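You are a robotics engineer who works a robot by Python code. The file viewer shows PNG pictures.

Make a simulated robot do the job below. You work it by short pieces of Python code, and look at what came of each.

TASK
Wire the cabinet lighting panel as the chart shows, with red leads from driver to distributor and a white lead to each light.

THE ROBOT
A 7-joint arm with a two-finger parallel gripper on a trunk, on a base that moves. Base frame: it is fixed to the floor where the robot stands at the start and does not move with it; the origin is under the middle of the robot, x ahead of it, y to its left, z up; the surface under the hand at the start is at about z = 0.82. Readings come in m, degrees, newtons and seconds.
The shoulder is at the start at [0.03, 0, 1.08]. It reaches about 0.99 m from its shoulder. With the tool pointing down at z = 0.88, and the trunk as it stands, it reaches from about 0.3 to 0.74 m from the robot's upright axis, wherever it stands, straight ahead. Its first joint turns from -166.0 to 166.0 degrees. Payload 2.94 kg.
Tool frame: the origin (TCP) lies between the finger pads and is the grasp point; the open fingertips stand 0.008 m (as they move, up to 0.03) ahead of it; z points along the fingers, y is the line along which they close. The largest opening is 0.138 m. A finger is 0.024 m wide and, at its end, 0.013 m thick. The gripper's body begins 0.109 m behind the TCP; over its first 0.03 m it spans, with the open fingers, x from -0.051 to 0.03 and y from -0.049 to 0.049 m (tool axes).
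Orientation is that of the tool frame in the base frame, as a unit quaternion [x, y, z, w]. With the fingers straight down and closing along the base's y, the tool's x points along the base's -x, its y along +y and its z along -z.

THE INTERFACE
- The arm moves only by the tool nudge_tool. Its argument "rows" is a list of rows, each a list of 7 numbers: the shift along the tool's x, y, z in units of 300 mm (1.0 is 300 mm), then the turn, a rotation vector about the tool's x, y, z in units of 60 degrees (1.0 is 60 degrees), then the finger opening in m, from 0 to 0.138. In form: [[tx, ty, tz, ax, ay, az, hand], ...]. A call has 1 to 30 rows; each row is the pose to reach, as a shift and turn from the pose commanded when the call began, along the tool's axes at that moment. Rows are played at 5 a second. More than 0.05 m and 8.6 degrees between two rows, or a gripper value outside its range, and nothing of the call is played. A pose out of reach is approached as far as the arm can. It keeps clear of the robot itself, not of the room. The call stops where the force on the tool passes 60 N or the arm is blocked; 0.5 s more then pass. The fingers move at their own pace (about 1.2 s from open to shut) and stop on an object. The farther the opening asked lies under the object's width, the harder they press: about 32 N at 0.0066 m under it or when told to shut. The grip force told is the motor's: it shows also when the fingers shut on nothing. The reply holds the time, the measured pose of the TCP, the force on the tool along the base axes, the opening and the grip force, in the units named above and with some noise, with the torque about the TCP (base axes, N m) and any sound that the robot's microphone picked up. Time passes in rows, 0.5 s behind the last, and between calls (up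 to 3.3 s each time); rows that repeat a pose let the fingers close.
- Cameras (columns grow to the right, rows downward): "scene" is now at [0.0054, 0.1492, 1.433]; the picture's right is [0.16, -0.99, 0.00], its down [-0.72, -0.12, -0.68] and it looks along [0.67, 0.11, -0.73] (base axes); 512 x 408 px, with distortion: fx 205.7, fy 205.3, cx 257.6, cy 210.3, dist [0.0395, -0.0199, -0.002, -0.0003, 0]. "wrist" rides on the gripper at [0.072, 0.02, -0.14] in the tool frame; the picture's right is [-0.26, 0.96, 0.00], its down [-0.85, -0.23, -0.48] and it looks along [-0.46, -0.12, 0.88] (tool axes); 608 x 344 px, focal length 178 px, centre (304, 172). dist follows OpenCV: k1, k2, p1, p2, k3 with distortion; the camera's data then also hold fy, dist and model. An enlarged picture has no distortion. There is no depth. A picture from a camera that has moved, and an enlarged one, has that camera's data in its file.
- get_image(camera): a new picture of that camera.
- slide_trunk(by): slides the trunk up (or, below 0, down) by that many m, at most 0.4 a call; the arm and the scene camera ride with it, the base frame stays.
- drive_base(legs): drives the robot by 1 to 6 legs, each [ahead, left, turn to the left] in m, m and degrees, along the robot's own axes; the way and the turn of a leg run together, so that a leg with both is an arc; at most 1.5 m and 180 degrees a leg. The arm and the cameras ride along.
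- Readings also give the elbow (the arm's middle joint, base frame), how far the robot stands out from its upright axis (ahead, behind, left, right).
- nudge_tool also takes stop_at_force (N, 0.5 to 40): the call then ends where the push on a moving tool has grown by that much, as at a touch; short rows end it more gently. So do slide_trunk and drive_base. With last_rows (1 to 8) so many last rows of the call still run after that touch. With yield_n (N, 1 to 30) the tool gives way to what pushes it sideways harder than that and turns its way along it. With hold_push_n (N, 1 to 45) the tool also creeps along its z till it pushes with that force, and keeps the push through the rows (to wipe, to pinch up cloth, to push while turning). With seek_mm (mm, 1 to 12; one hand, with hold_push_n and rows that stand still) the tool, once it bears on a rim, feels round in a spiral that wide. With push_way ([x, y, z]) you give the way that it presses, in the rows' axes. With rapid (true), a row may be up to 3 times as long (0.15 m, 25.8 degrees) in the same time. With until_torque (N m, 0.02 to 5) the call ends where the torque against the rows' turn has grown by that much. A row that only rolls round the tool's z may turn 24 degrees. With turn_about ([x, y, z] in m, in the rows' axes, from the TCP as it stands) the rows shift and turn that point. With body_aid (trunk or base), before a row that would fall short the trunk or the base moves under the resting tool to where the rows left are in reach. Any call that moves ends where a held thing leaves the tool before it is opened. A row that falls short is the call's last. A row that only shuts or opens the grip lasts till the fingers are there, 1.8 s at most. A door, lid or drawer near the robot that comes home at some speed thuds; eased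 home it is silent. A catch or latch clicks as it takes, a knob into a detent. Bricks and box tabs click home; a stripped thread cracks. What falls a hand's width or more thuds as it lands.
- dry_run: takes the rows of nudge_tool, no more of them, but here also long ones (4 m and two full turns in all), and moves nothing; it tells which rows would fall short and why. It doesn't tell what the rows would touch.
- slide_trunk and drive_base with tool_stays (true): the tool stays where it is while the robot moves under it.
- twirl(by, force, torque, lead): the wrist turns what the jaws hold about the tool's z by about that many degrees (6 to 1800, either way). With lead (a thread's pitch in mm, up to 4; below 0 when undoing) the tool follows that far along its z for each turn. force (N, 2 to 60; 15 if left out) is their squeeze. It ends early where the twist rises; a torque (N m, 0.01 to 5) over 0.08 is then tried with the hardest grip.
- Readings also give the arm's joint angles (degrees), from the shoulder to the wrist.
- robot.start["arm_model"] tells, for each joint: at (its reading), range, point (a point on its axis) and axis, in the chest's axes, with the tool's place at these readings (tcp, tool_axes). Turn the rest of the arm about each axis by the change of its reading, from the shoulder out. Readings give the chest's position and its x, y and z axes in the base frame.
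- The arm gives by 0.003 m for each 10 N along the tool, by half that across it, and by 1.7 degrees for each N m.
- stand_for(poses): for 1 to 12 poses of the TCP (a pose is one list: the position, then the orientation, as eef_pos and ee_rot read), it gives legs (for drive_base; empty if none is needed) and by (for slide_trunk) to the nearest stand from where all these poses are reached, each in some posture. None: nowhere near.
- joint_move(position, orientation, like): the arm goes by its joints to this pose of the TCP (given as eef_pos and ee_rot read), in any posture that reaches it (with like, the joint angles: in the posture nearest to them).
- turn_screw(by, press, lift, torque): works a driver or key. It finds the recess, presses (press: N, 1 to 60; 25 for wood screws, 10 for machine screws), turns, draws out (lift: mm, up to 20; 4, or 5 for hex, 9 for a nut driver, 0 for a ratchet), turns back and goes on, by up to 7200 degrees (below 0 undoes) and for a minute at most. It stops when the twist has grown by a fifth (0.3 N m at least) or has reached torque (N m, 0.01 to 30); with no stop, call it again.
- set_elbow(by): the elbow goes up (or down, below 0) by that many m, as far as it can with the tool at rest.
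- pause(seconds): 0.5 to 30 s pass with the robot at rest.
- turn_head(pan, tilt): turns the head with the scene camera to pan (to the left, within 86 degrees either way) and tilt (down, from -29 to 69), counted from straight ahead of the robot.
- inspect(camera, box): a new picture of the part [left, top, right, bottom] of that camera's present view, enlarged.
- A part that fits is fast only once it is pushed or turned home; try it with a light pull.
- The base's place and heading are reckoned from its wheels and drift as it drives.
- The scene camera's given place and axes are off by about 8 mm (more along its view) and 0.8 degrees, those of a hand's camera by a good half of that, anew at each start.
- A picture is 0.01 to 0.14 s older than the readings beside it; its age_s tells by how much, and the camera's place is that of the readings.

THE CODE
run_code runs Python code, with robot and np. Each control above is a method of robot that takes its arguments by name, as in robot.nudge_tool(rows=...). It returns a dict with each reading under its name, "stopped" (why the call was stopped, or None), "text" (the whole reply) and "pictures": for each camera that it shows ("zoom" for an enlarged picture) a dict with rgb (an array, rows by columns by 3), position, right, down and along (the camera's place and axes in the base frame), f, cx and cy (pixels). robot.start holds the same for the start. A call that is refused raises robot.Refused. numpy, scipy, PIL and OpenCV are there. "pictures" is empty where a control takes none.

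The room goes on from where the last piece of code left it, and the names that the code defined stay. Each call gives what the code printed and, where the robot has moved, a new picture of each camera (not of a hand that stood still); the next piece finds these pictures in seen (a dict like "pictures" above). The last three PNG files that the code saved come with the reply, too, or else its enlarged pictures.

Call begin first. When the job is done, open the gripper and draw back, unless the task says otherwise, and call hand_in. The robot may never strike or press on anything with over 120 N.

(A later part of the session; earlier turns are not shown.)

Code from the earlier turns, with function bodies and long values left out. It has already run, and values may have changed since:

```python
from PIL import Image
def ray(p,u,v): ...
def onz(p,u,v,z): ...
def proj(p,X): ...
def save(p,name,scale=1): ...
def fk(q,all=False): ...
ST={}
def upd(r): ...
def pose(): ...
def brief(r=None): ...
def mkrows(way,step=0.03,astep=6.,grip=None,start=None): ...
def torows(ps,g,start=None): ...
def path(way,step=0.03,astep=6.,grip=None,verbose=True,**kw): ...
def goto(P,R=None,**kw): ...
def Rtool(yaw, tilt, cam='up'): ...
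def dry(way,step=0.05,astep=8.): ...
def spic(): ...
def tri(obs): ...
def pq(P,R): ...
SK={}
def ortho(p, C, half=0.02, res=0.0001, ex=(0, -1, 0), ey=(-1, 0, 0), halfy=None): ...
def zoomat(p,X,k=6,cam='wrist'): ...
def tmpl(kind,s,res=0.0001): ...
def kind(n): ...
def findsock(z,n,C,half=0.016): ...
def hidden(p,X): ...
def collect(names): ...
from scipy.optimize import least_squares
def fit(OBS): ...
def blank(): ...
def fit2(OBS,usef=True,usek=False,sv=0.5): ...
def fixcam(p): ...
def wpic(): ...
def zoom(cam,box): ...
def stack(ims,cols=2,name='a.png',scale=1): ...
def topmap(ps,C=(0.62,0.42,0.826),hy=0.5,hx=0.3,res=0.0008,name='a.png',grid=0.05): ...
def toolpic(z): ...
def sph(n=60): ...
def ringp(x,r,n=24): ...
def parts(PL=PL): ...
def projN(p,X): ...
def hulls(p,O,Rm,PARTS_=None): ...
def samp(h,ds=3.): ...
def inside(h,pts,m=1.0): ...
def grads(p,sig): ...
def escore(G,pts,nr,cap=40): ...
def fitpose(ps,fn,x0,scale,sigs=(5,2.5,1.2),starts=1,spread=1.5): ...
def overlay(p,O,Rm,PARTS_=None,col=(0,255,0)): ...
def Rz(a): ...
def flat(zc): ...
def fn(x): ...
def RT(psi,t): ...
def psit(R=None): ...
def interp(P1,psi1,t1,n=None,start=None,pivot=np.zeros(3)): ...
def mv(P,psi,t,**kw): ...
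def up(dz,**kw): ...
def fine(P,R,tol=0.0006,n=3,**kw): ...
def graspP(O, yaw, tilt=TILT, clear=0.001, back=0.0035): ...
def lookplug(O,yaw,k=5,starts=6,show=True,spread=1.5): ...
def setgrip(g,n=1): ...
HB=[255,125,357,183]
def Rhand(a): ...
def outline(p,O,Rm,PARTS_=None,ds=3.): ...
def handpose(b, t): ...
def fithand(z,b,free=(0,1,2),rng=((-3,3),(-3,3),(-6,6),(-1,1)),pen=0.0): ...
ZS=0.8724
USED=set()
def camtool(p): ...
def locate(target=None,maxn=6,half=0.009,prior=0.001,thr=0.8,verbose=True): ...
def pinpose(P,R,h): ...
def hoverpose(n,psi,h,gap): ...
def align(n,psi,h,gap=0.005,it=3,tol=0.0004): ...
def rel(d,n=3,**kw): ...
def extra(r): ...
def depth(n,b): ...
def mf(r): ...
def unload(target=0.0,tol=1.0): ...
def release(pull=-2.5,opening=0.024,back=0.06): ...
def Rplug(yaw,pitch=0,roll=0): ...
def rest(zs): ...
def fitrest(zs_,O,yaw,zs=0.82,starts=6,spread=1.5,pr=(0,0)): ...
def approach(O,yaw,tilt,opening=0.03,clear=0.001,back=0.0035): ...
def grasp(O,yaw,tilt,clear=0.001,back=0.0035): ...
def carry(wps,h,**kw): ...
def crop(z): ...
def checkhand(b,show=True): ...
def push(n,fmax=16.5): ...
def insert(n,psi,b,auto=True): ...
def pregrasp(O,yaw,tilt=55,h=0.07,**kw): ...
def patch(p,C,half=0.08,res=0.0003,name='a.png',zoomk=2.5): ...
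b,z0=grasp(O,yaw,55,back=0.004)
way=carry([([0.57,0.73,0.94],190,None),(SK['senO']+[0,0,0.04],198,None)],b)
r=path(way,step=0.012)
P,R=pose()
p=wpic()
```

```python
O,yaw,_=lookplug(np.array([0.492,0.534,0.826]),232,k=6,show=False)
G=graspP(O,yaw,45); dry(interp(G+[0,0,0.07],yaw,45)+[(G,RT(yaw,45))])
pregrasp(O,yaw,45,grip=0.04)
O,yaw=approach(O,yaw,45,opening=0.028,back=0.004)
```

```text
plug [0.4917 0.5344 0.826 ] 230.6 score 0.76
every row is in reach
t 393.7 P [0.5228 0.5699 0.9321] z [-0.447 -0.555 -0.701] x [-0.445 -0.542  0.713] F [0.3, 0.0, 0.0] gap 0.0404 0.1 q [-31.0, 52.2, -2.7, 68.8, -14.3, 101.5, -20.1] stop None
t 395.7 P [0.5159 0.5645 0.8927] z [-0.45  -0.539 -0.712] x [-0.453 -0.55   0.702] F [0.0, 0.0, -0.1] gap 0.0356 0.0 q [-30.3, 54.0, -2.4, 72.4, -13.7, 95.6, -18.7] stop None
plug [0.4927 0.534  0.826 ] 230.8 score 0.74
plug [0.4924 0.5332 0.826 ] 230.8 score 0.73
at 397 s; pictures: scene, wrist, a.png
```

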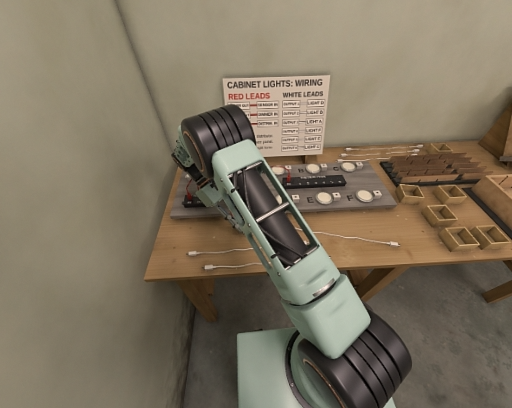

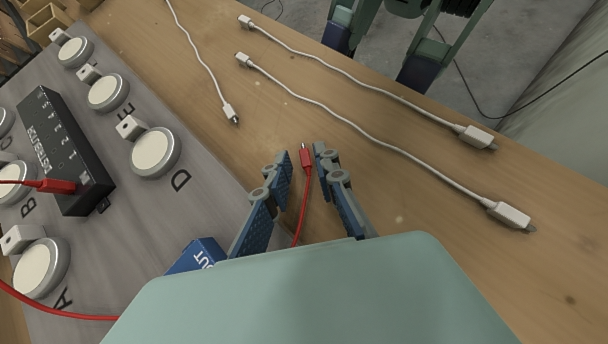

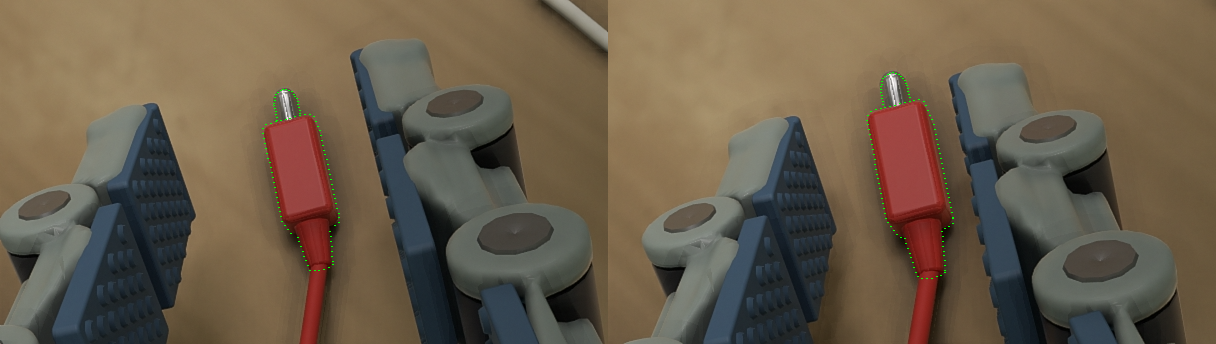

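```python
b,z0=grasp(O,yaw,45,back=0.004); Image.open('a.png').save('b.png')
up(0.05,step=0.01)
way=carry([([0.53,0.55,0.93],215,0),([0.58,0.58,0.93],180,None),(SK['dimI']+[0,0,0.035],168,None)],b); r=path(way,step=0.015)
h,t,sc,im=checkhand(b); stack([im],1)
```

```text
plug [0.4912 0.5347 0.826 ] 230.8 score 0.73
G err mm [ 1.8 -1.5  1.3]
t 401.0 P [0.5137 0.5584 0.851 ] z [-0.45  -0.541 -0.71 ] x [-0.442 -0.556  0.704] F [-0.5, -0.8, 0.4] gap 0.012 32.0 q [-29.9, 57.3, -2.2, 73.6, -13.9, 91.5, -18.4] stop None
b [ 0.0055 -0.0007  0.0409 45.211 ] free pitch [-0.12  0.02  1.09  0.  ] 0.85
t 402.6 P [0.5126 0.5581 0.9011] z [-0.448 -0.547 -0.707] x [-0.445 -0.55   0.707] F [-0.4, -0.1, -0.1] gap 0.012 31.8 q [-30.1, 52.5, -2.4, 73.8, -14.3, 96.0, -19.3] stop None
t 408.6 P [0.6272 0.5934 0.939 ] z [ 0.694 -0.148 -0.705] x [-0.689  0.149 -0.709] F [-0.5, -0.1, -1.0] gap 0.012 31.8 q [-67.8, 29.2, -41.2, 121.9, -78.7, 13.2, 122.3] stop None
hand [ 0.0058 -0.0008  0.0407 46.6666] dy,dpitch [-0.13  1.46] sc 0.87
at 409 s; pictures: scene, wrist, b.png, a.png
```

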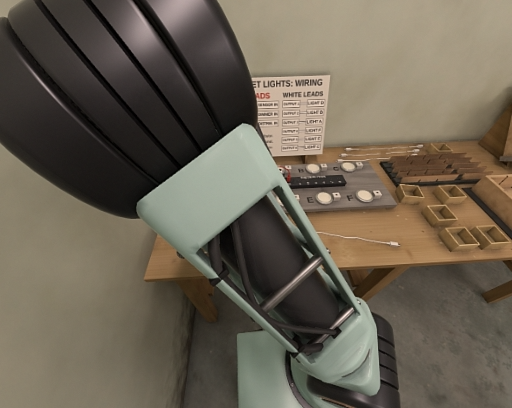

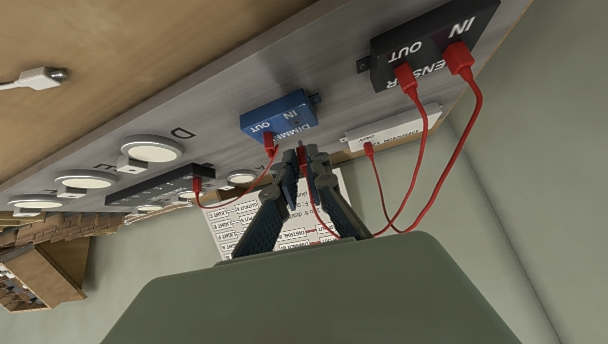

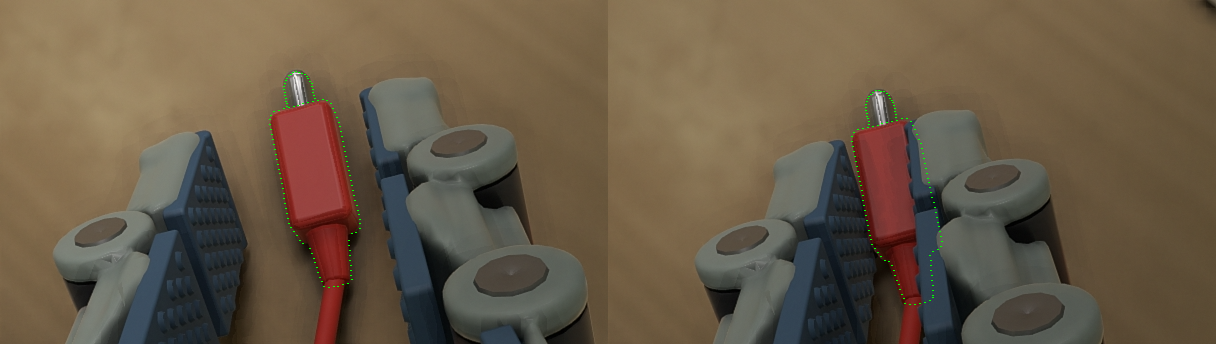

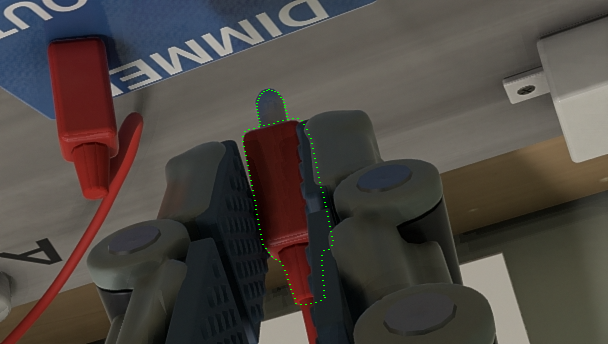

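```python
def leave(opening=0.02):
    release(opening=opening)
    P,R=pose(); goto(P-R[:,2]*0.04+[0,0,0.03],R,step=0.015,grip=0.04)
ok=insert('dimI',168,b)
if ok: leave()
```

```text
hand [ 0.0058 -0.0008  0.0406 46.7269] dy,dpitch [-0.1   1.52] sc 0.88
seen [('dimI', 0.87), ('D', 0.99)] shift mm [ 0.14 -0.11 -0.83] res [0.01, 0.17]
tip error mm [ 0.42  0.13 -0.37] axis [ 0.002 -0.002 -1.   ]
seen [('dimI', 0.89), ('D', 0.99)] shift mm [ 0.18 -0.09 -0.79] res [0.01, 0.17]
tip error mm [ 0.37 -0.   -0.4 ] axis [ 0.002 -0.002 -1.   ]
5.0:-0.3/0.3 4.8:1.5/2.1 7.4:2.4/0.8 8.7:4.6/1.9 9.2:5.7/0.9 10.9:8.9/0.5 11.0:10.7/0.8 14.9:7.7/0.9* 15.3:12.1/1.3 15.4:14.6/1.4 14.4:20.2/2.1 ['snap'] None
OK
unloaded [0.79 0.33 0.11] pull [-0.02 -0.56 -2.6 ] rise mm 0.1 None
t 432.7 P [0.5835 0.6039 0.9448] z [ 0.712 -0.149 -0.686] x [-0.671  0.144 -0.727] F [1.3, 0.5, 0.8] gap 0.0198 0.1 q [-75.5, 25.1, -42.2, 128.2, -85.4, 18.7, 132.2] stop None
t 434.1 P [0.5532 0.6086 1.0033] z [ 0.712 -0.149 -0.686] x [-0.671  0.144 -0.727] F [-0.5, -0.1, -0.3] gap 0.0397 0.0 q [-77.7, 12.0, -38.7, 129.2, -71.6, 29.8, 114.2] stop None
at 434 s; pictures: scene, wrist, a.png
```

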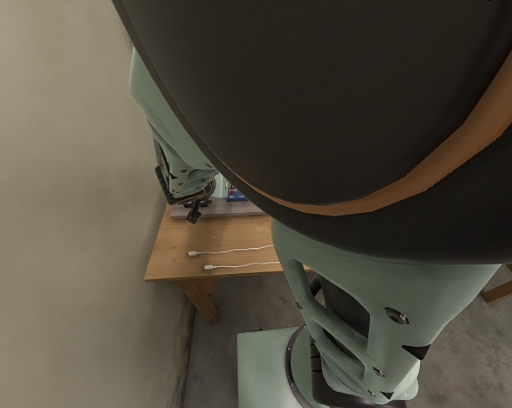

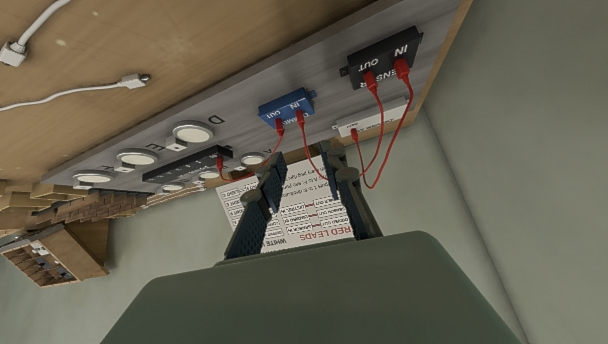

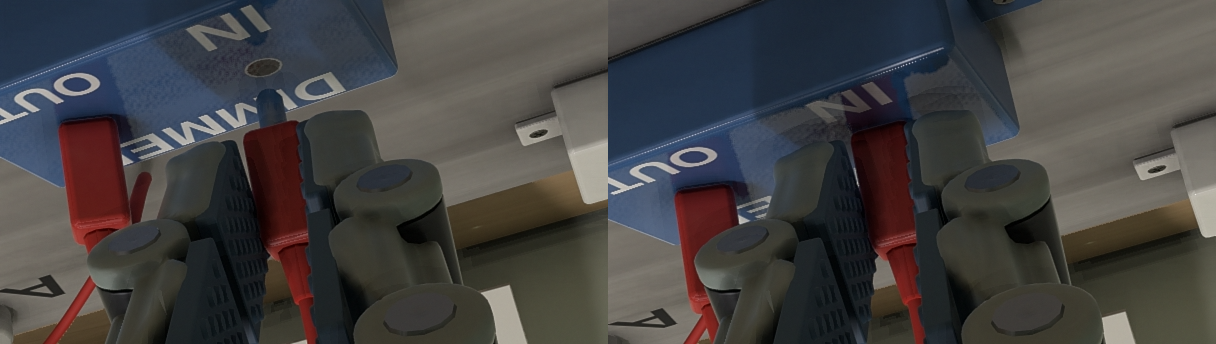

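```python
mv([0.50,0.50,1.10],180,0,grip=0.138)
mv([0.55,0.33,1.10],180,0)
r=upd(robot.drive_base(legs=[[0.035,-0.12,0]])); print(r['robot x, y, heading'],r['stopped'],r['chest position'])
mv([0.64,0.18,1.02],180,0)
def reloc(half=0.025,thr=0.85):
    p=wpic(); obs=[]
    for n in SK:
        if n in USED or hidden(p,SK[n]): continue
        d=SK[n]-p['position']
        if -d[2]/np.linalg.norm(d)<0.4: continue
        z=zoomat(p,SK[n]); X,sc,s,im=findsock(z,n,SK[n],half if kind(n)=='w' else min(half,0.017))
        if sc>thr: obs.append((n,X))
    c=np.mean([SK[n] for n,X in obs],0)
    def res(x):
        out=[]
        for n,X in obs:
            Y=c+Rz(x[2])@(SK[n]-c)+[x[0],x[1],0]; d=X-p['position']; C=p['position']+[0,0,x[3]]
            out+=list((C+d*(ZS-C[2])/d[2]-Y)[:2]*1000)
        return np.array(out)
    s=least_squares(res,np.zeros(4),loss='soft_l1',f_scale=0.3,x_scale=[.001,.001,.1,.001]); x=s.x
    print([n for n,X in obs],'shift',x[:2]*1000,'yaw',round(x[2],2),'dz',round(x[3]*1000,2),'max res',np.abs(res(x)).max().round(2))
    return c,x,np.abs(res(x)).max()
def applyreloc(c,x):
    for n in SK: SK[n]=c+Rz(x[2])@(SK[n]-c)+[x[0],x[1],0]
c,x,e=reloc()
if e<0.6: applyreloc(c,x)
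blank()
```

```text
t 439.0 P [0.5009 0.5023 1.0997] z [ 0.    -0.002 -1.   ] x [-1.  0. -0.] F [-0.4, 1.0, 0.5] gap 0.138 0.4 q [56.6, 24.7, 88.0, 101.1, -25.2, 79.3, 35.9] stop None
t 440.8 P [0.5505 0.3298 1.1002] z [-0.002 -0.002 -1.   ] x [-1.     0.     0.002] F [-0.5, -0.1, -1.1] gap 0.138 0.0 q [66.6, 34.5, 82.8, 91.4, -34.3, 84.9, 17.9] stop None
[0.1006, 0.3015, -0.4] None [0.1017, 0.3004, 1.0809]
t 443.9 P [0.6407 0.1804 1.0191] z [-0.006  0.    -1.   ] x [-1.     0.002  0.006] F [-0.5, 0.9, -0.3] gap 0.138 0.1 q [56.5, 44.7, 71.8, 86.6, -42.7, 80.1, 17.6] stop None
['F', 'E', 'D', 'B', 'C', 'd2', 'd3', 'd4', 'd5', 'd6'] shift [-2.1811  0.1007] yaw -0.0 dz -0.03 max res 0.14
at 444 s; pictures: scene, wrist, n.png
```

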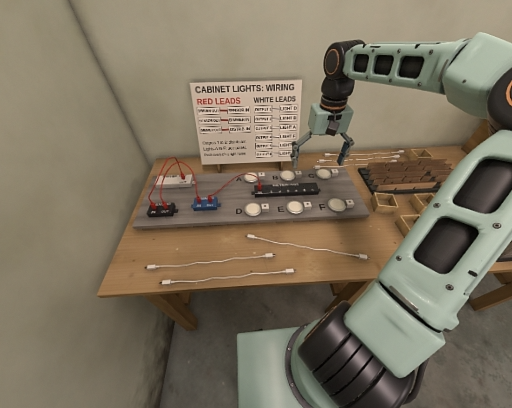

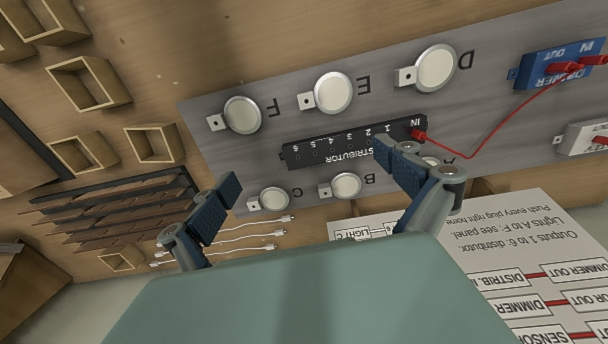

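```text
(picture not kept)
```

```python
r=upd(robot.set_elbow(by=0.06)); print(ST['elbow'])
O=np.array([0.430,0.348,0.826]); yaw=270
mv([0.50,0.30,1.02],230,10,grip=0.06)
G=graspP(O,yaw,55); dry(interp(G+[0,0,0.07],yaw,55)+[(G,RT(yaw,55))])
pregrasp(O,yaw,grip=0.045)
O,yaw,_=lookplug(O,yaw,k=6,spread=3,starts=8)
O,yaw=approach(O,yaw,55,back=0.004); print(ST['elbow'])
```

```text
[0.3034, 0.2021, 1.3864]
t 447.7 P [0.4989 0.2996 1.022 ] z [-0.107 -0.138 -0.985] x [-0.633 -0.754  0.174] F [-0.6, 0.7, -1.0] gap 0.0605 0.1 q [34.5, 9.5, 44.3, 113.0, -14.4, 68.4, -34.4] stop None
every row is in reach
t 450.3 P [0.43   0.4004 0.9281] z [ 0.002 -0.819 -0.574] x [ 0.001 -0.574  0.819] F [0.7, 0.8, -1.0] gap 0.0453 0.0 q [-13.4, 41.2, 42.7, 115.3, -49.0, 95.4, -4.4] stop None
plug [0.4306 0.3478 0.826 ] 270.5 score 0.74
t 452.3 P [0.43   0.3873 0.8874] z [ 0.006 -0.817 -0.576] x [ 0.009 -0.576  0.817] F [0.6, 0.2, 0.3] gap 0.0366 0.1 q [-14.2, 45.6, 39.9, 116.7, -52.2, 91.2, -1.5] stop None
plug [0.4313 0.349  0.826 ] 270.4 score 0.74
plug [0.4315 0.3486 0.826 ] 270.0 score 0.73
[0.4104, 0.3883, 1.2942]
at 454 s; pictures: scene, wrist, a.png
```

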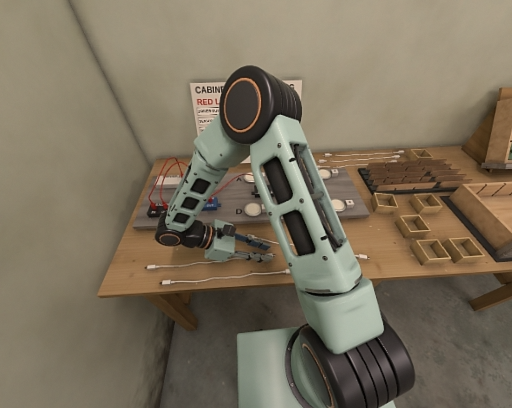

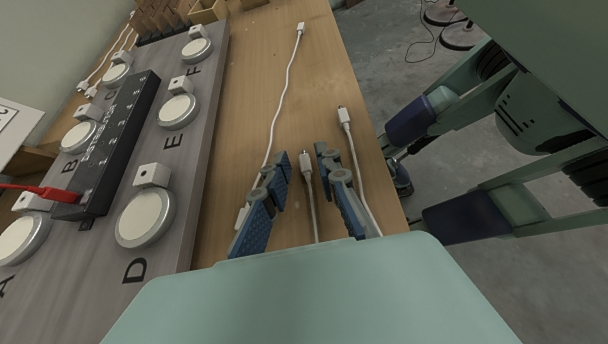

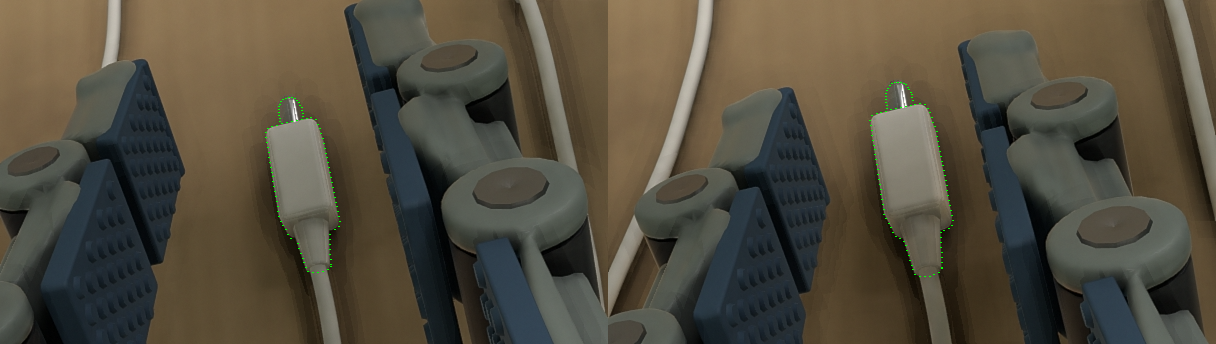

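```python
b,z0=grasp(O,yaw,55,back=0.004)
if abs(ST['finger_gap']-0.012)<0.001:
    up(0.05,step=0.01)
    way=carry([([0.45,0.26,0.95],270,20),([0.47,0.205,0.95],262,None)],b)
    r=path(way,step=0.012)
    s=spic(); z2=zoomat(s,[0.52,0.4,0.86],2.5,'scene'); save(z2,'b.png')
```

```text
plug [0.4314 0.347  0.826 ] 270.2 score 0.73
G err mm [ 0.4  3.1 -0.2]
t 458.0 P [0.4316 0.3841 0.8469] z [-0.001 -0.818 -0.575] x [ 0.005 -0.575  0.818] F [-0.1, 0.8, -0.1] gap 0.0119 31.7 q [-15.1, 51.5, 37.4, 115.6, -55.4, 88.8, 1.7] stop None
b [ 0.0025 -0.0008  0.041  35.0763] free pitch [-0.27  0.05  1.79  0.  ] 0.8
t 459.6 P [0.4321 0.3836 0.8978] z [-0.004 -0.819 -0.574] x [ 0.005 -0.574  0.819] F [0.1, 0.8, 0.7] gap 0.0119 32.1 q [-12.6, 44.7, 40.9, 116.9, -52.0, 92.2, -2.3] stop None
t 465.6 P [0.4644 0.1842 0.9832] z [ 0.084  0.567 -0.819] x [-0.116 -0.811 -0.573] F [0.1, -0.6, 0.4] gap 0.0119 31.7 q [101.0, 72.3, 99.2, 116.8, -37.7, 75.9, -69.2] stop None
at 466 s; pictures: scene, wrist, a.png, b.png
```

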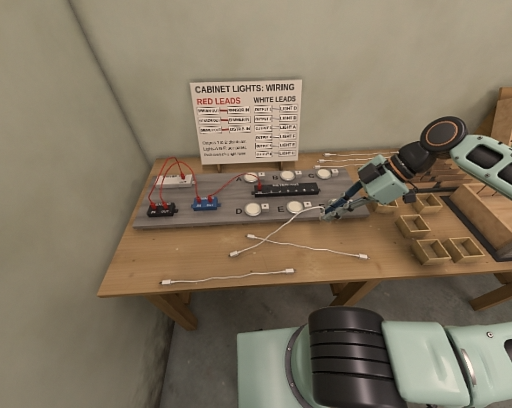

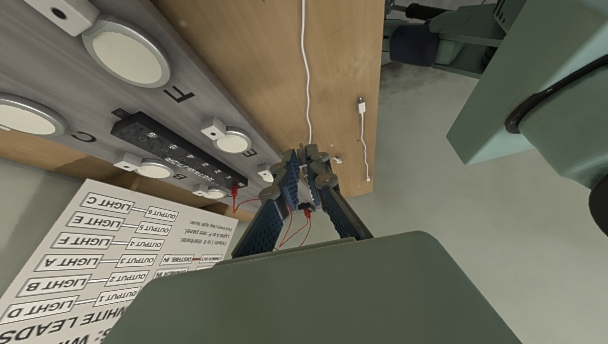

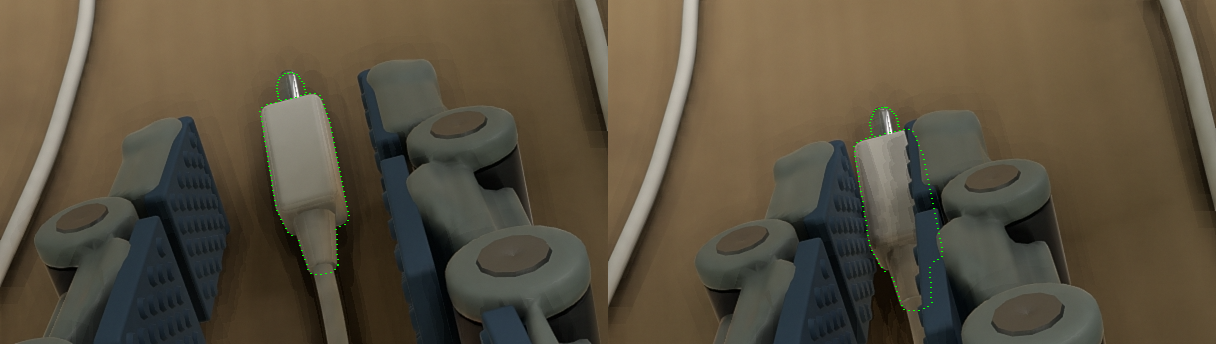

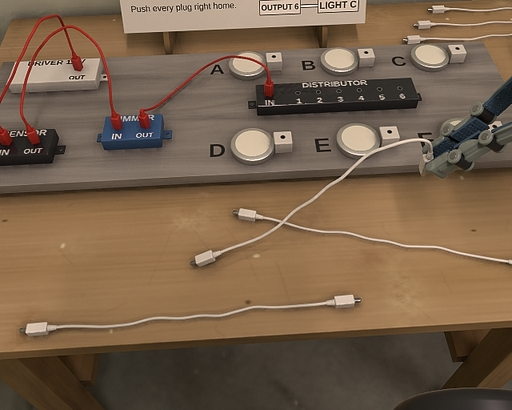

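```python
r=upd(robot.set_elbow(by=0.25)); brief(); print(ST['elbow'])
way=carry([([0.58,0.28,0.95],258,None),(SK['d1']+[0,0,0.035],250,None)],b); r=path(way,step=0.012); print(ST['elbow'])
s=spic(); z2=zoomat(s,[0.55,0.38,0.86],3,'scene'); save(z2,'b.png')
h,t,sc,im=checkhand(b); stack([im],1)
```

```text
t 469.4 P [0.4647 0.1839 0.984 ] z [ 0.083  0.568 -0.819] x [-0.114 -0.811 -0.574] F [0.8, 0.1, 0.1] gap 0.0119 31.7 q [48.1, 15.8, 8.6, 116.9, 28.8, 69.9, -137.3] stop None
[0.2239, 0.2064, 1.421]
t 475.8 P [0.6858 0.2968 0.9431] z [ 0.197  0.54  -0.818] x [-0.28  -0.769 -0.575] F [0.6, -0.1, -0.2] gap 0.0119 32.2 q [27.0, 34.6, 14.6, 95.4, 34.2, 53.2, -107.1] stop None
[0.3429, 0.1991, 1.3584]
hand [ 0.0021 -0.0008  0.0412 33.4278] dy,dpitch [ 0.09 -1.65] sc 0.58
at 476 s; pictures: scene, wrist, b.png, a.png
```

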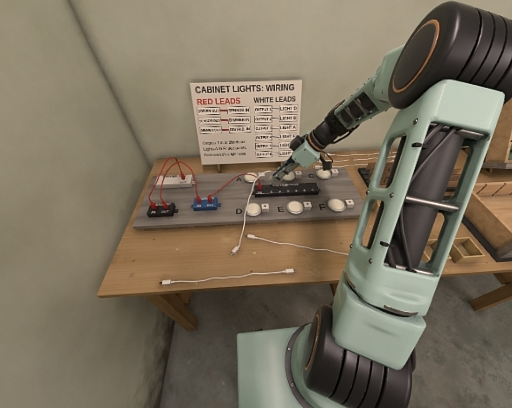

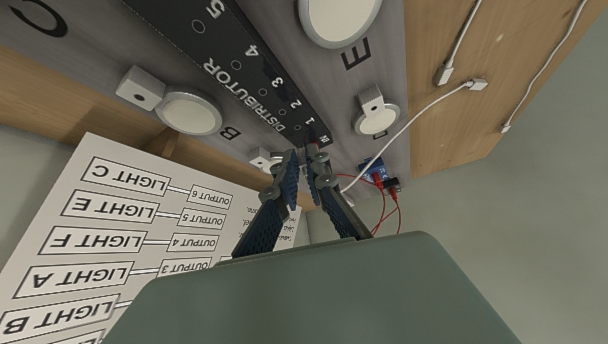

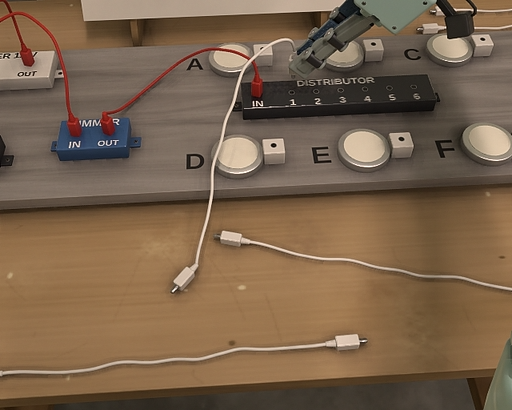

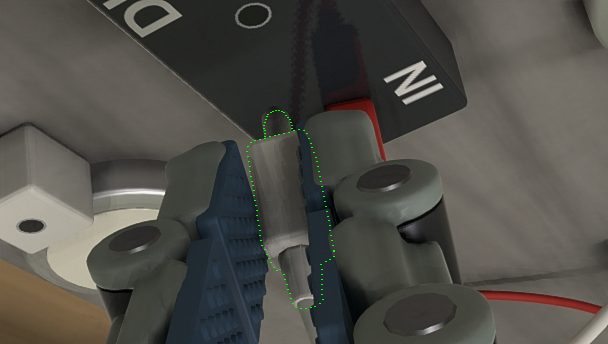

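```python
def insert(n,psi,b,auto=True):
    h,t,sc,im=checkhand(b)
    if abs(t[2])>3.2 or sc<0.45: 
        print('hand changed?'); stack([im],1)
        if auto: return False
        t=np.zeros(4)
    t=np.array([0,t[1],0.45+0.5*t[2],0]); Oh,Rh=handpose(b,t); h=np.r_[Oh,b[3]+t[2]]
    P,R=hoverpose(n,psi,h,0.005)
    r=goto(P+[0,0,0.004],R,step=0.006,stop_at_force=4,verbose=False)
    if r['stopped']: print('stopped on the way down'); return False
    fine(P,R,n=2)
    e=align(n,psi,h,tol=0.0005); za=zoom('wrist',HB)
    ok=push(n); zb=zoom('wrist',HB); stack([za,zb])
    if ok: USED.add(n)
    print('OK' if ok else 'NOT OK'); return ok
ok=insert('d1',250,b)
if ok: leave(0.022)
```

```text
hand [ 0.002  -0.0008  0.0412 33.3737] dy,dpitch [ 0.08 -1.7 ] sc 0.59
seen [('d2', 0.92), ('d3', 0.95), ('D', 0.99), ('A', 0.99), ('d4', 0.94), ('d5', 0.94)] shift mm [-1.26 -0.71 -0.39] res [0.03, 0.02, 0.1, 0.28, 0.09, 0.02]
tip error mm [2.23 1.74 1.31] axis [ 0.005 -0.001 -1.   ]
seen [('d1', 0.91), ('d2', 0.9), ('d3', 0.94), ('D', 0.99), ('A', 0.99), ('d4', 0.93)] shift mm [-1.24 -1.04  0.02] res [0.07, 0.03, 0.08, 0.12, 0.21, 0.14]
tip error mm [-0.15 -0.23  0.  ] axis [ 0.005 -0.    -1.   ]
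4.4:-0.4/0.5 5.8:0.7/0.5 7.4:2.3/0.1 8.6:4.8/1.4 10.3:6.7/0.5 9.3:8.5/1.4 11.5:11.0/0.6 13.7:7.7/0.7* 14.7:9.8/0.4 14.8:13.7/1.0 14.9:16.1/0.9 14.9:20.1/1.7 ['snap'] None
OK
unloaded [0.57 0.14 0.7 ] pull [ 0.29 -0.02 -2.13] rise mm 0.1 None
t 501.8 P [0.6744 0.2647 0.9574] z [ 0.197  0.536 -0.821] x [-0.276 -0.773 -0.571] F [0.3, 0.3, -0.1] gap 0.0221 0.0 q [29.1, 33.1, 12.6, 95.0, 34.0, 56.8, -109.4] stop None
t 503.3 P [0.6673 0.2439 1.0193] z [ 0.197  0.536 -0.821] x [-0.276 -0.773 -0.571] F [0.2, -0.8, 0.3] gap 0.0402 0.1 q [31.0, 28.4, 11.9, 91.2, 32.4, 65.3, -106.2] stop None
at 503 s; pictures: scene, wrist, a.png
```

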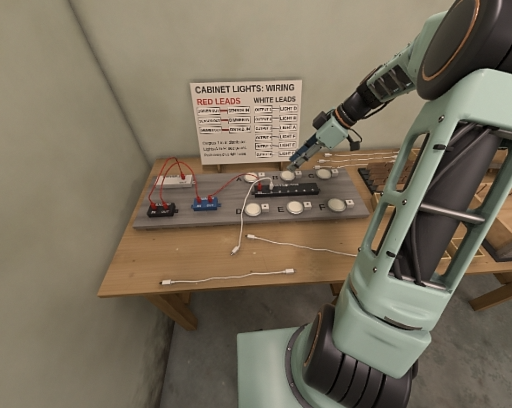

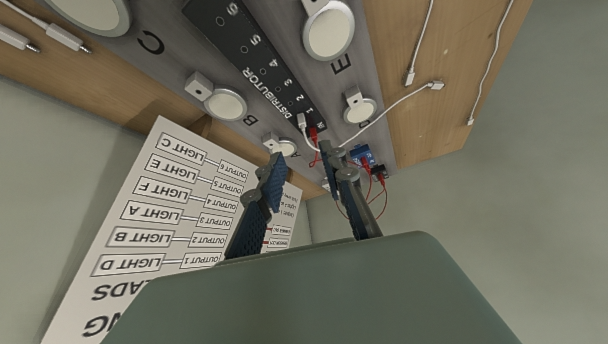

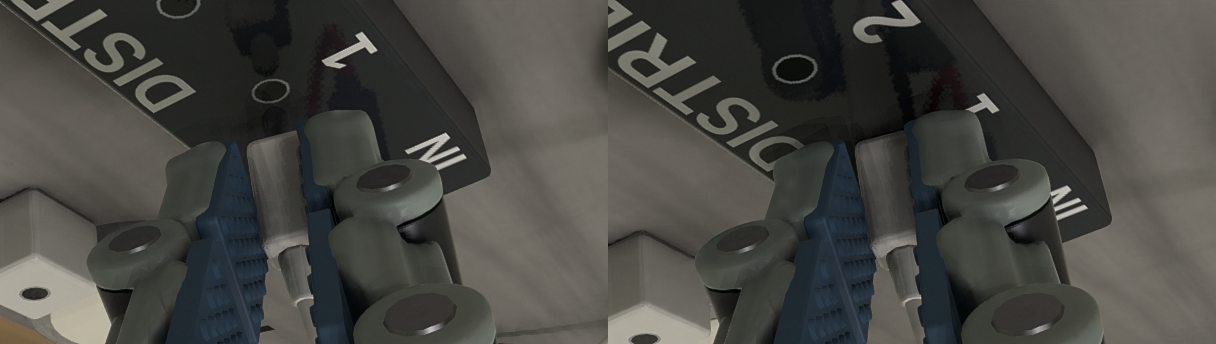

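```python
O=np.array([0.513,0.422,0.826]); yaw=72
mv([0.52,0.25,1.03],180,0,grip=0.06)
G=graspP(O,yaw,55); dry(interp(G+[0,0,0.07],yaw,55)+[(G,RT(yaw,55))])
mv([0.48,0.33,0.99],100,30); print(ST['elbow'])
pregrasp(O,yaw,grip=0.045); print(ST['elbow'])
O,yaw,_=lookplug(O,yaw,k=6,spread=3,starts=8)
```

```text
t 506.8 P [0.5193 0.2498 1.0292] z [-0.006  0.002 -1.   ] x [-1.    -0.     0.006] F [-0.2, 0.3, 0.2] gap 0.0598 0.1 q [9.4, 5.4, 2.6, 112.8, -0.3, 62.2, -7.0] stop None
every row is in reach
t 510.4 P [0.4806 0.3302 0.9909] z [-0.084  0.491 -0.867] x [-0.145  0.855  0.498] F [-0.3, -0.4, -0.8] gap 0.0598 0.1 q [11.5, 10.3, -3.7, 120.5, 30.2, 66.4, 48.1] stop None
[0.2266, 0.2749, 1.4309]
t 512.1 P [0.4977 0.3749 0.9281] z [ 0.248  0.783 -0.57 ] x [0.173 0.543 0.822] F [0.7, 1.0, 0.4] gap 0.045 0.1 q [22.3, 22.9, -2.1, 136.3, 70.2, 60.8, 23.9] stop None
[0.287, 0.2335, 1.4018]
plug [0.514  0.4244 0.826 ] 72.0 score 0.79
at 512 s; pictures: scene, wrist, a.png
```

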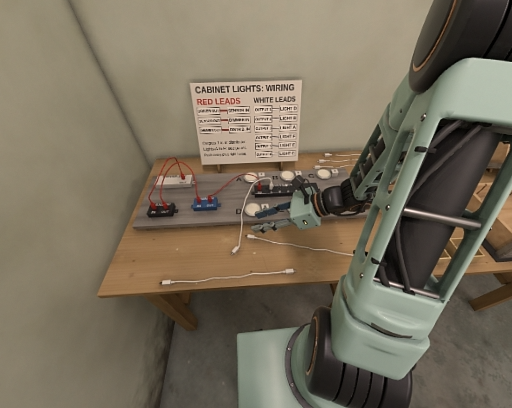

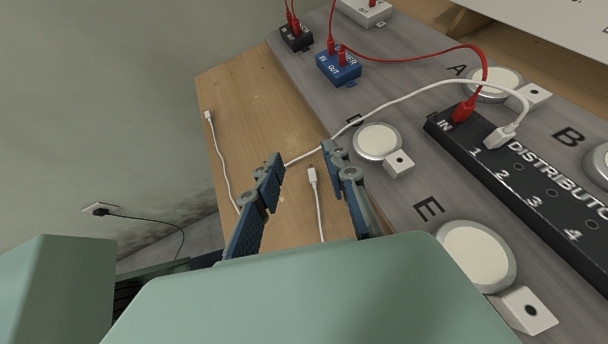

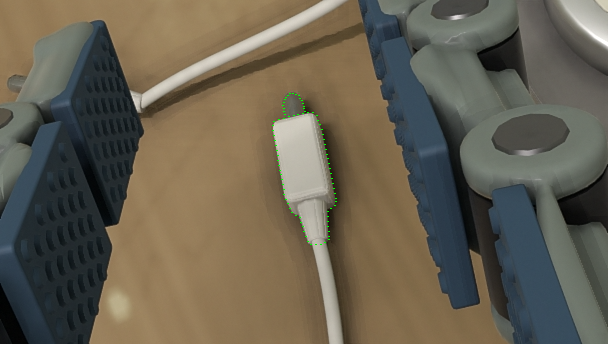

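```python
O,yaw=approach(O,yaw,55,opening=0.026,back=0.004)
b,z0=grasp(O,yaw,55,back=0.004)
if abs(ST['finger_gap']-0.012)<0.001:
    up(0.05,step=0.01)
    way=carry([([0.49,0.30,1.0],80,40),([0.48,0.20,1.08],120,30),([0.47,0.16,1.09],255,30)],b); dry(way)
    r=path(way,step=0.015); print(ST['elbow'])
    s=spic(); z2=zoomat(s,[0.48,0.18,0.95],2.5,'scene'); save(z2,'b.png')
```

```text
t 514.2 P [0.5015 0.3835 0.8889] z [ 0.252  0.781 -0.571] x [0.177 0.543 0.821] F [1.0, -0.3, 1.0] gap 0.0361 0.0 q [21.9, 30.0, -0.6, 136.3, 76.0, 57.7, 16.4] stop None
plug [0.5124 0.424  0.826 ] 72.1 score 0.76
plug [0.5139 0.4239 0.826 ] 72.0 score 0.76
plug [0.5125 0.4237 0.826 ] 72.0 score 0.74
G err mm [ 1.4 -0.1 -0.1]
t 520.6 P [0.5033 0.3909 0.8469] z [ 0.252  0.777 -0.577] x [0.178 0.549 0.817] F [0.5, 0.8, 0.4] gap 0.012 32.3 q [21.8, 37.4, 0.6, 135.2, 81.0, 55.3, 9.0] stop None
b [ 0.0031 -0.0009  0.0404 35.2751] free pitch [-0.25  0.03  1.5   0.  ] 0.84
t 522.2 P [0.5035 0.3907 0.8964] z [ 0.252  0.777 -0.577] x [0.178 0.549 0.817] F [0.4, 0.5, 0.0] gap 0.012 31.3 q [21.2, 28.1, -0.1, 136.7, 76.0, 57.1, 18.2] stop None
would fall short: row 30 (row 30: joint 6 at its end (1 is at the shoulder); short by 0.002 m and 279.0 degrees; another posture of the arm reaches the last pose; with body_aid the robot looks for a place from which the rows are in reach)
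t 534.4 P [0.476  0.1838 1.124 ] z [-0.131 -0.488 -0.863] x [-0.22  -0.834  0.505] F [0.8, -0.3, 0.7] gap 0.012 32.3 q [10.9, 0.5, 14.0, 108.6, -29.3, 82.1, -65.5] stop None
[0.1705, 0.2983, 1.4411]
at 535 s; pictures: scene, wrist, a.png, b.png
```

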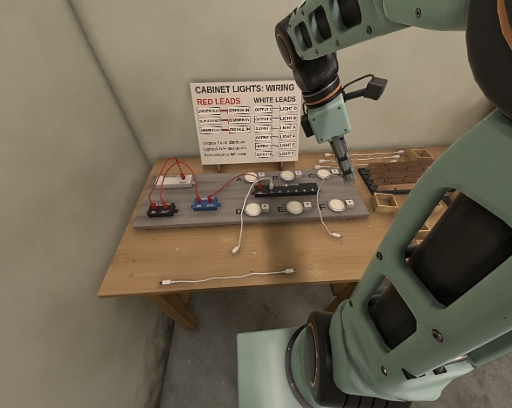

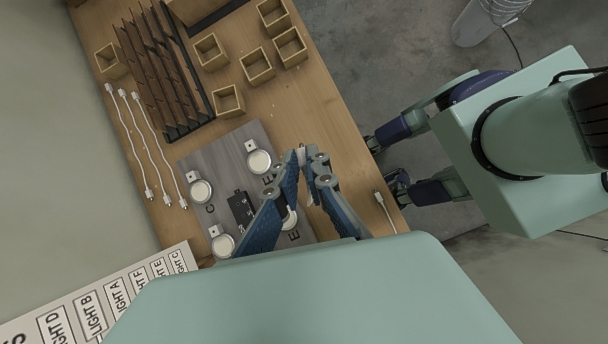

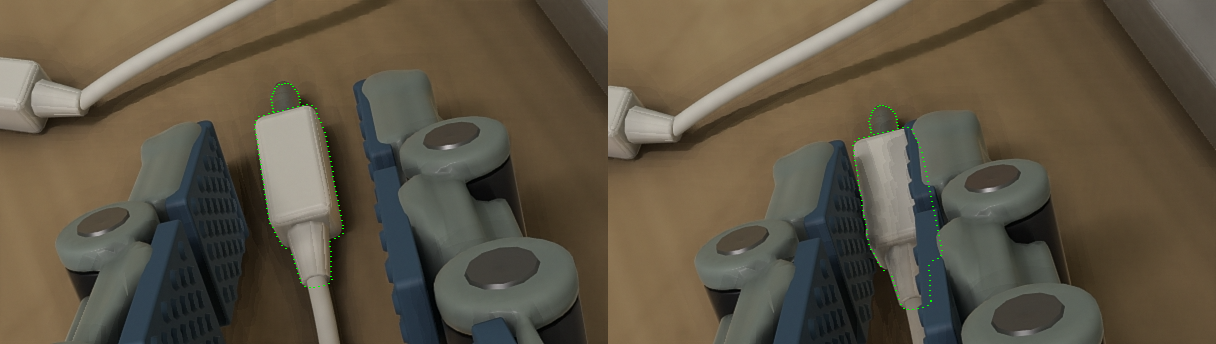

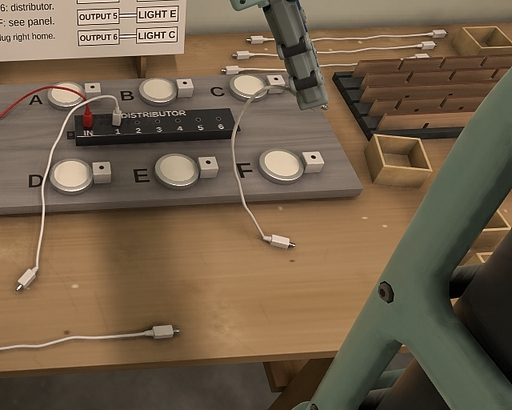

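```python
way=carry([([0.53,0.23,1.02],258,0),([0.60,0.27,0.96],260,None),(SK['d2']+[0,0,0.04],262,None)],b); r=path(way,step=0.012); print(ST['elbow'])
s=spic(); z2=zoomat(s,[0.58,0.25,0.88],3,'scene'); save(z2,'b.png')
h,t,sc,im=checkhand(b); stack([im],1)
```

```text
t 543.1 P [0.6892 0.2637 0.9478] z [ 0.085  0.571 -0.817] x [-0.114 -0.809 -0.577] F [1.2, 0.3, -1.2] gap 0.012 31.4 q [26.4, 40.2, 10.8, 84.1, 30.6, 66.2, -115.2] stop None
[0.3635, 0.1855, 1.3353]
hand [ 0.0032 -0.0007  0.0404 35.7238] dy,dpitch [0.16 0.45] sc 0.65
at 543 s; pictures: scene, wrist, b.png, a.png
```

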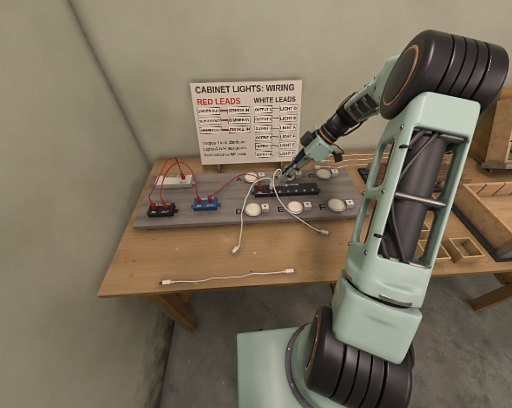

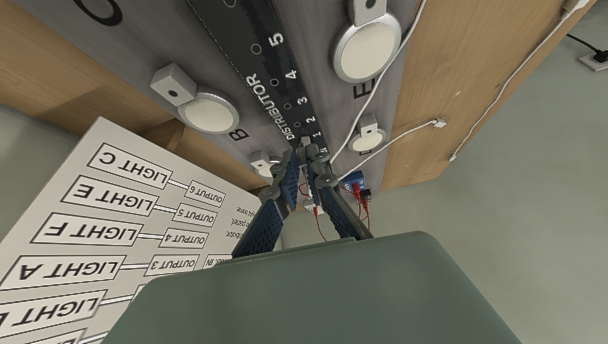

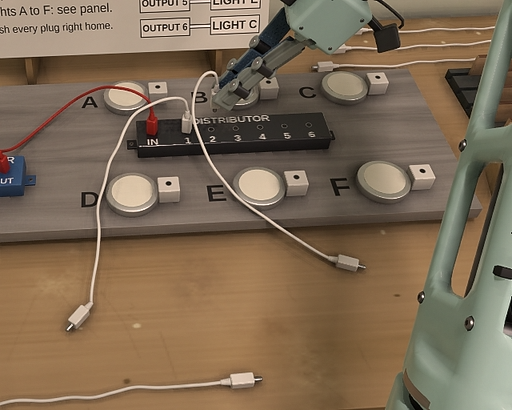

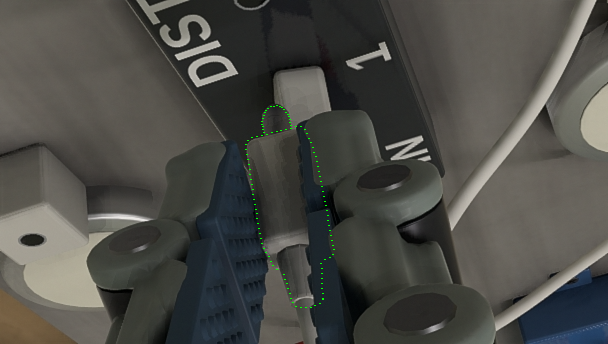

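```python
ok=insert('d2',262,b)
if ok:
    leave(0.022)
    mv([0.55,0.12,1.04],250,0,grip=0.09); mv([0.50,0.11,0.99],250,5)
    p=wpic(); patch(p,[0.49,0.14,0.826],0.06,name='b.png')
```

```text
hand [ 0.0032 -0.0007  0.0404 35.8557] dy,dpitch [0.18 0.58] sc 0.66
seen [('d2', 0.91), ('d3', 0.9), ('d4', 0.94), ('d5', 0.91), ('A', 0.99), ('D', 0.99)] shift mm [-0.91 -1.99 -0.27] res [0.02, 0.02, 0.08, 0.11, 0.18, 0.05]
tip error mm [ 0.5   1.63 -1.06] axis [ 0.001 -0.01  -1.   ]
seen [('d2', 0.9), ('d3', 0.91), ('d4', 0.95), ('d5', 0.91), ('A', 0.99), ('D', 0.99)] shift mm [-0.23 -0.74 -0.36] res [0.06, 0.05, 0.07, 0.15, 0.19, 0.25]
tip error mm [0.53 0.63 0.35] axis [ 0.001 -0.011 -1.   ]
seen [('d2', 0.91), ('d3', 0.92), ('d4', 0.95), ('d5', 0.9), ('A', 0.99), ('D', 0.99)] shift mm [-1.66 -0.77 -0.6 ] res [0.03, 0.03, 0.09, 0.15, 0.31, 0.14]
tip error mm [-0.25  0.27 -0.12] axis [ 0.003 -0.008 -1.   ]
4.7:-0.1/0.2 6.8:0.9/0.4 7.4:2.8/0.2 6.6:4.3/0.8 8.9:6.3/1.5 10.0:8.3/0.9 11.2:10.6/1.7 13.2:7.7/1.0* 15.1:9.6/0.9 15.2:13.5/0.8 15.2:17.4/2.3 ['snap'] None
OK
unloaded [0.31 0.16 0.17] pull [ 0.07 -0.24 -2.66] rise mm 0.0 None
t 568.3 P [0.6836 0.2309 0.9545] z [ 0.082  0.576 -0.813] x [-0.112 -0.805 -0.582] F [0.6, -0.3, 0.4] gap 0.0223 0.1 q [29.7, 41.0, 10.9, 81.5, 29.4, 69.6, -116.7] stop None
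t 569.8 P [0.6811 0.2084 1.0173] z [ 0.083  0.575 -0.814] x [-0.113 -0.806 -0.581] F [-0.2, -0.4, 0.2] gap 0.0401 0.2 q [31.5, 37.8, 10.7, 76.1, 28.3, 78.1, -113.8] stop None
t 571.7 P [0.5501 0.1188 1.0396] z [ 0.     0.003 -1.   ] x [-0.348 -0.938 -0.003] F [0.2, 0.7, 0.2] gap 0.0898 0.0 q [22.8, 14.1, -0.2, 99.9, 0.2, 66.0, -93.4] stop None
t 572.8 P [0.4996 0.1102 0.99  ] z [-0.032 -0.083 -0.996] x [-0.336 -0.938  0.089] F [-0.5, -0.8, -0.4] gap 0.0898 0.1 q [22.0, 10.8, -1.5, 113.2, -5.8, 55.8, -91.0] stop None
at 573 s; pictures: scene, wrist, a.png, b.png
```

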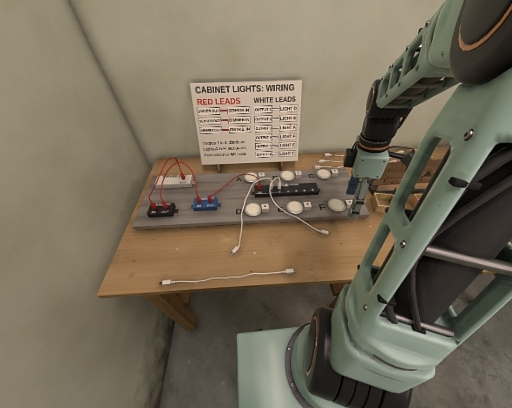

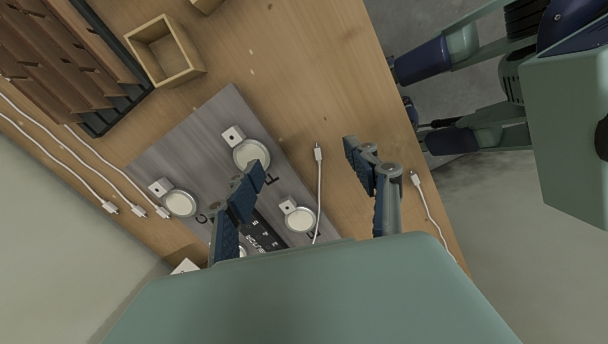

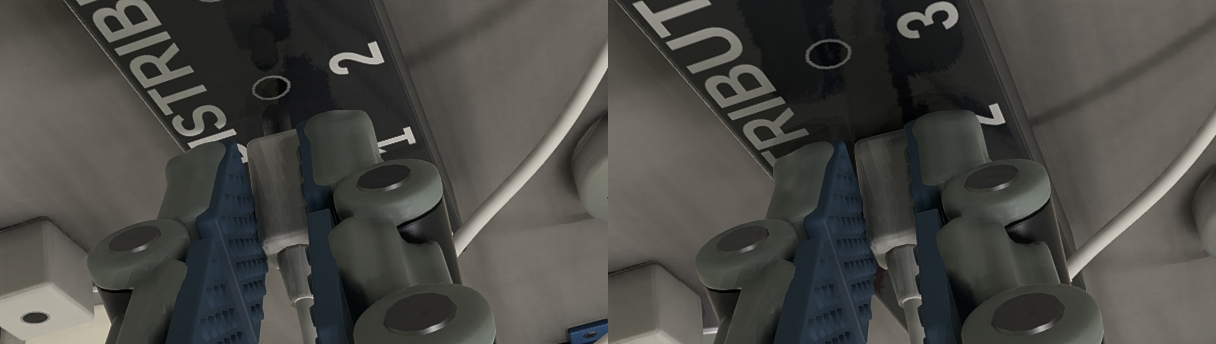

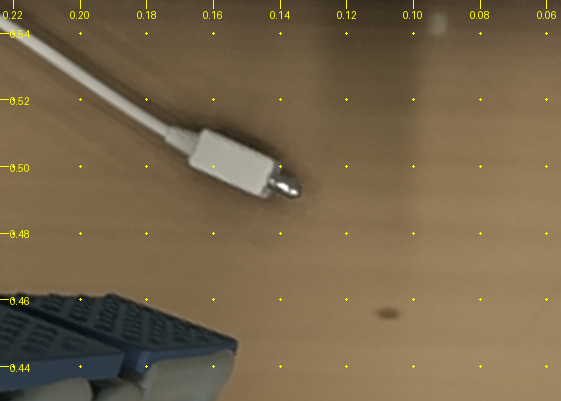

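```python
O,yaw,_=lookplug(np.array([0.496,0.142,0.826]),246,k=6,show=False)
pregrasp(O,yaw,52,grip=0.04)
O,yaw=approach(O,yaw,52,opening=0.028,back=0.004)
```

```text
plug [0.4961 0.143  0.826 ] 245.5 score 0.79
t 575.1 P [0.516  0.1884 0.9299] z [-0.327 -0.717 -0.616] x [-0.26  -0.558  0.788] F [-0.2, 0.1, 0.3] gap 0.0396 0.0 q [-11.7, 35.9, -1.5, 106.4, -41.0, 77.3, -31.4] stop None
t 577.1 P [0.5153 0.1808 0.8895] z [-0.326 -0.717 -0.616] x [-0.249 -0.564  0.788] F [-0.3, 0.7, -0.4] gap 0.0354 0.0 q [-11.2, 40.4, -2.0, 107.0, -42.0, 73.0, -29.0] stop None
plug [0.4965 0.1442 0.826 ] 245.5 score 0.72
plug [0.4959 0.1431 0.826 ] 245.4 score 0.72
at 579 s; pictures: scene, wrist, a.png
```

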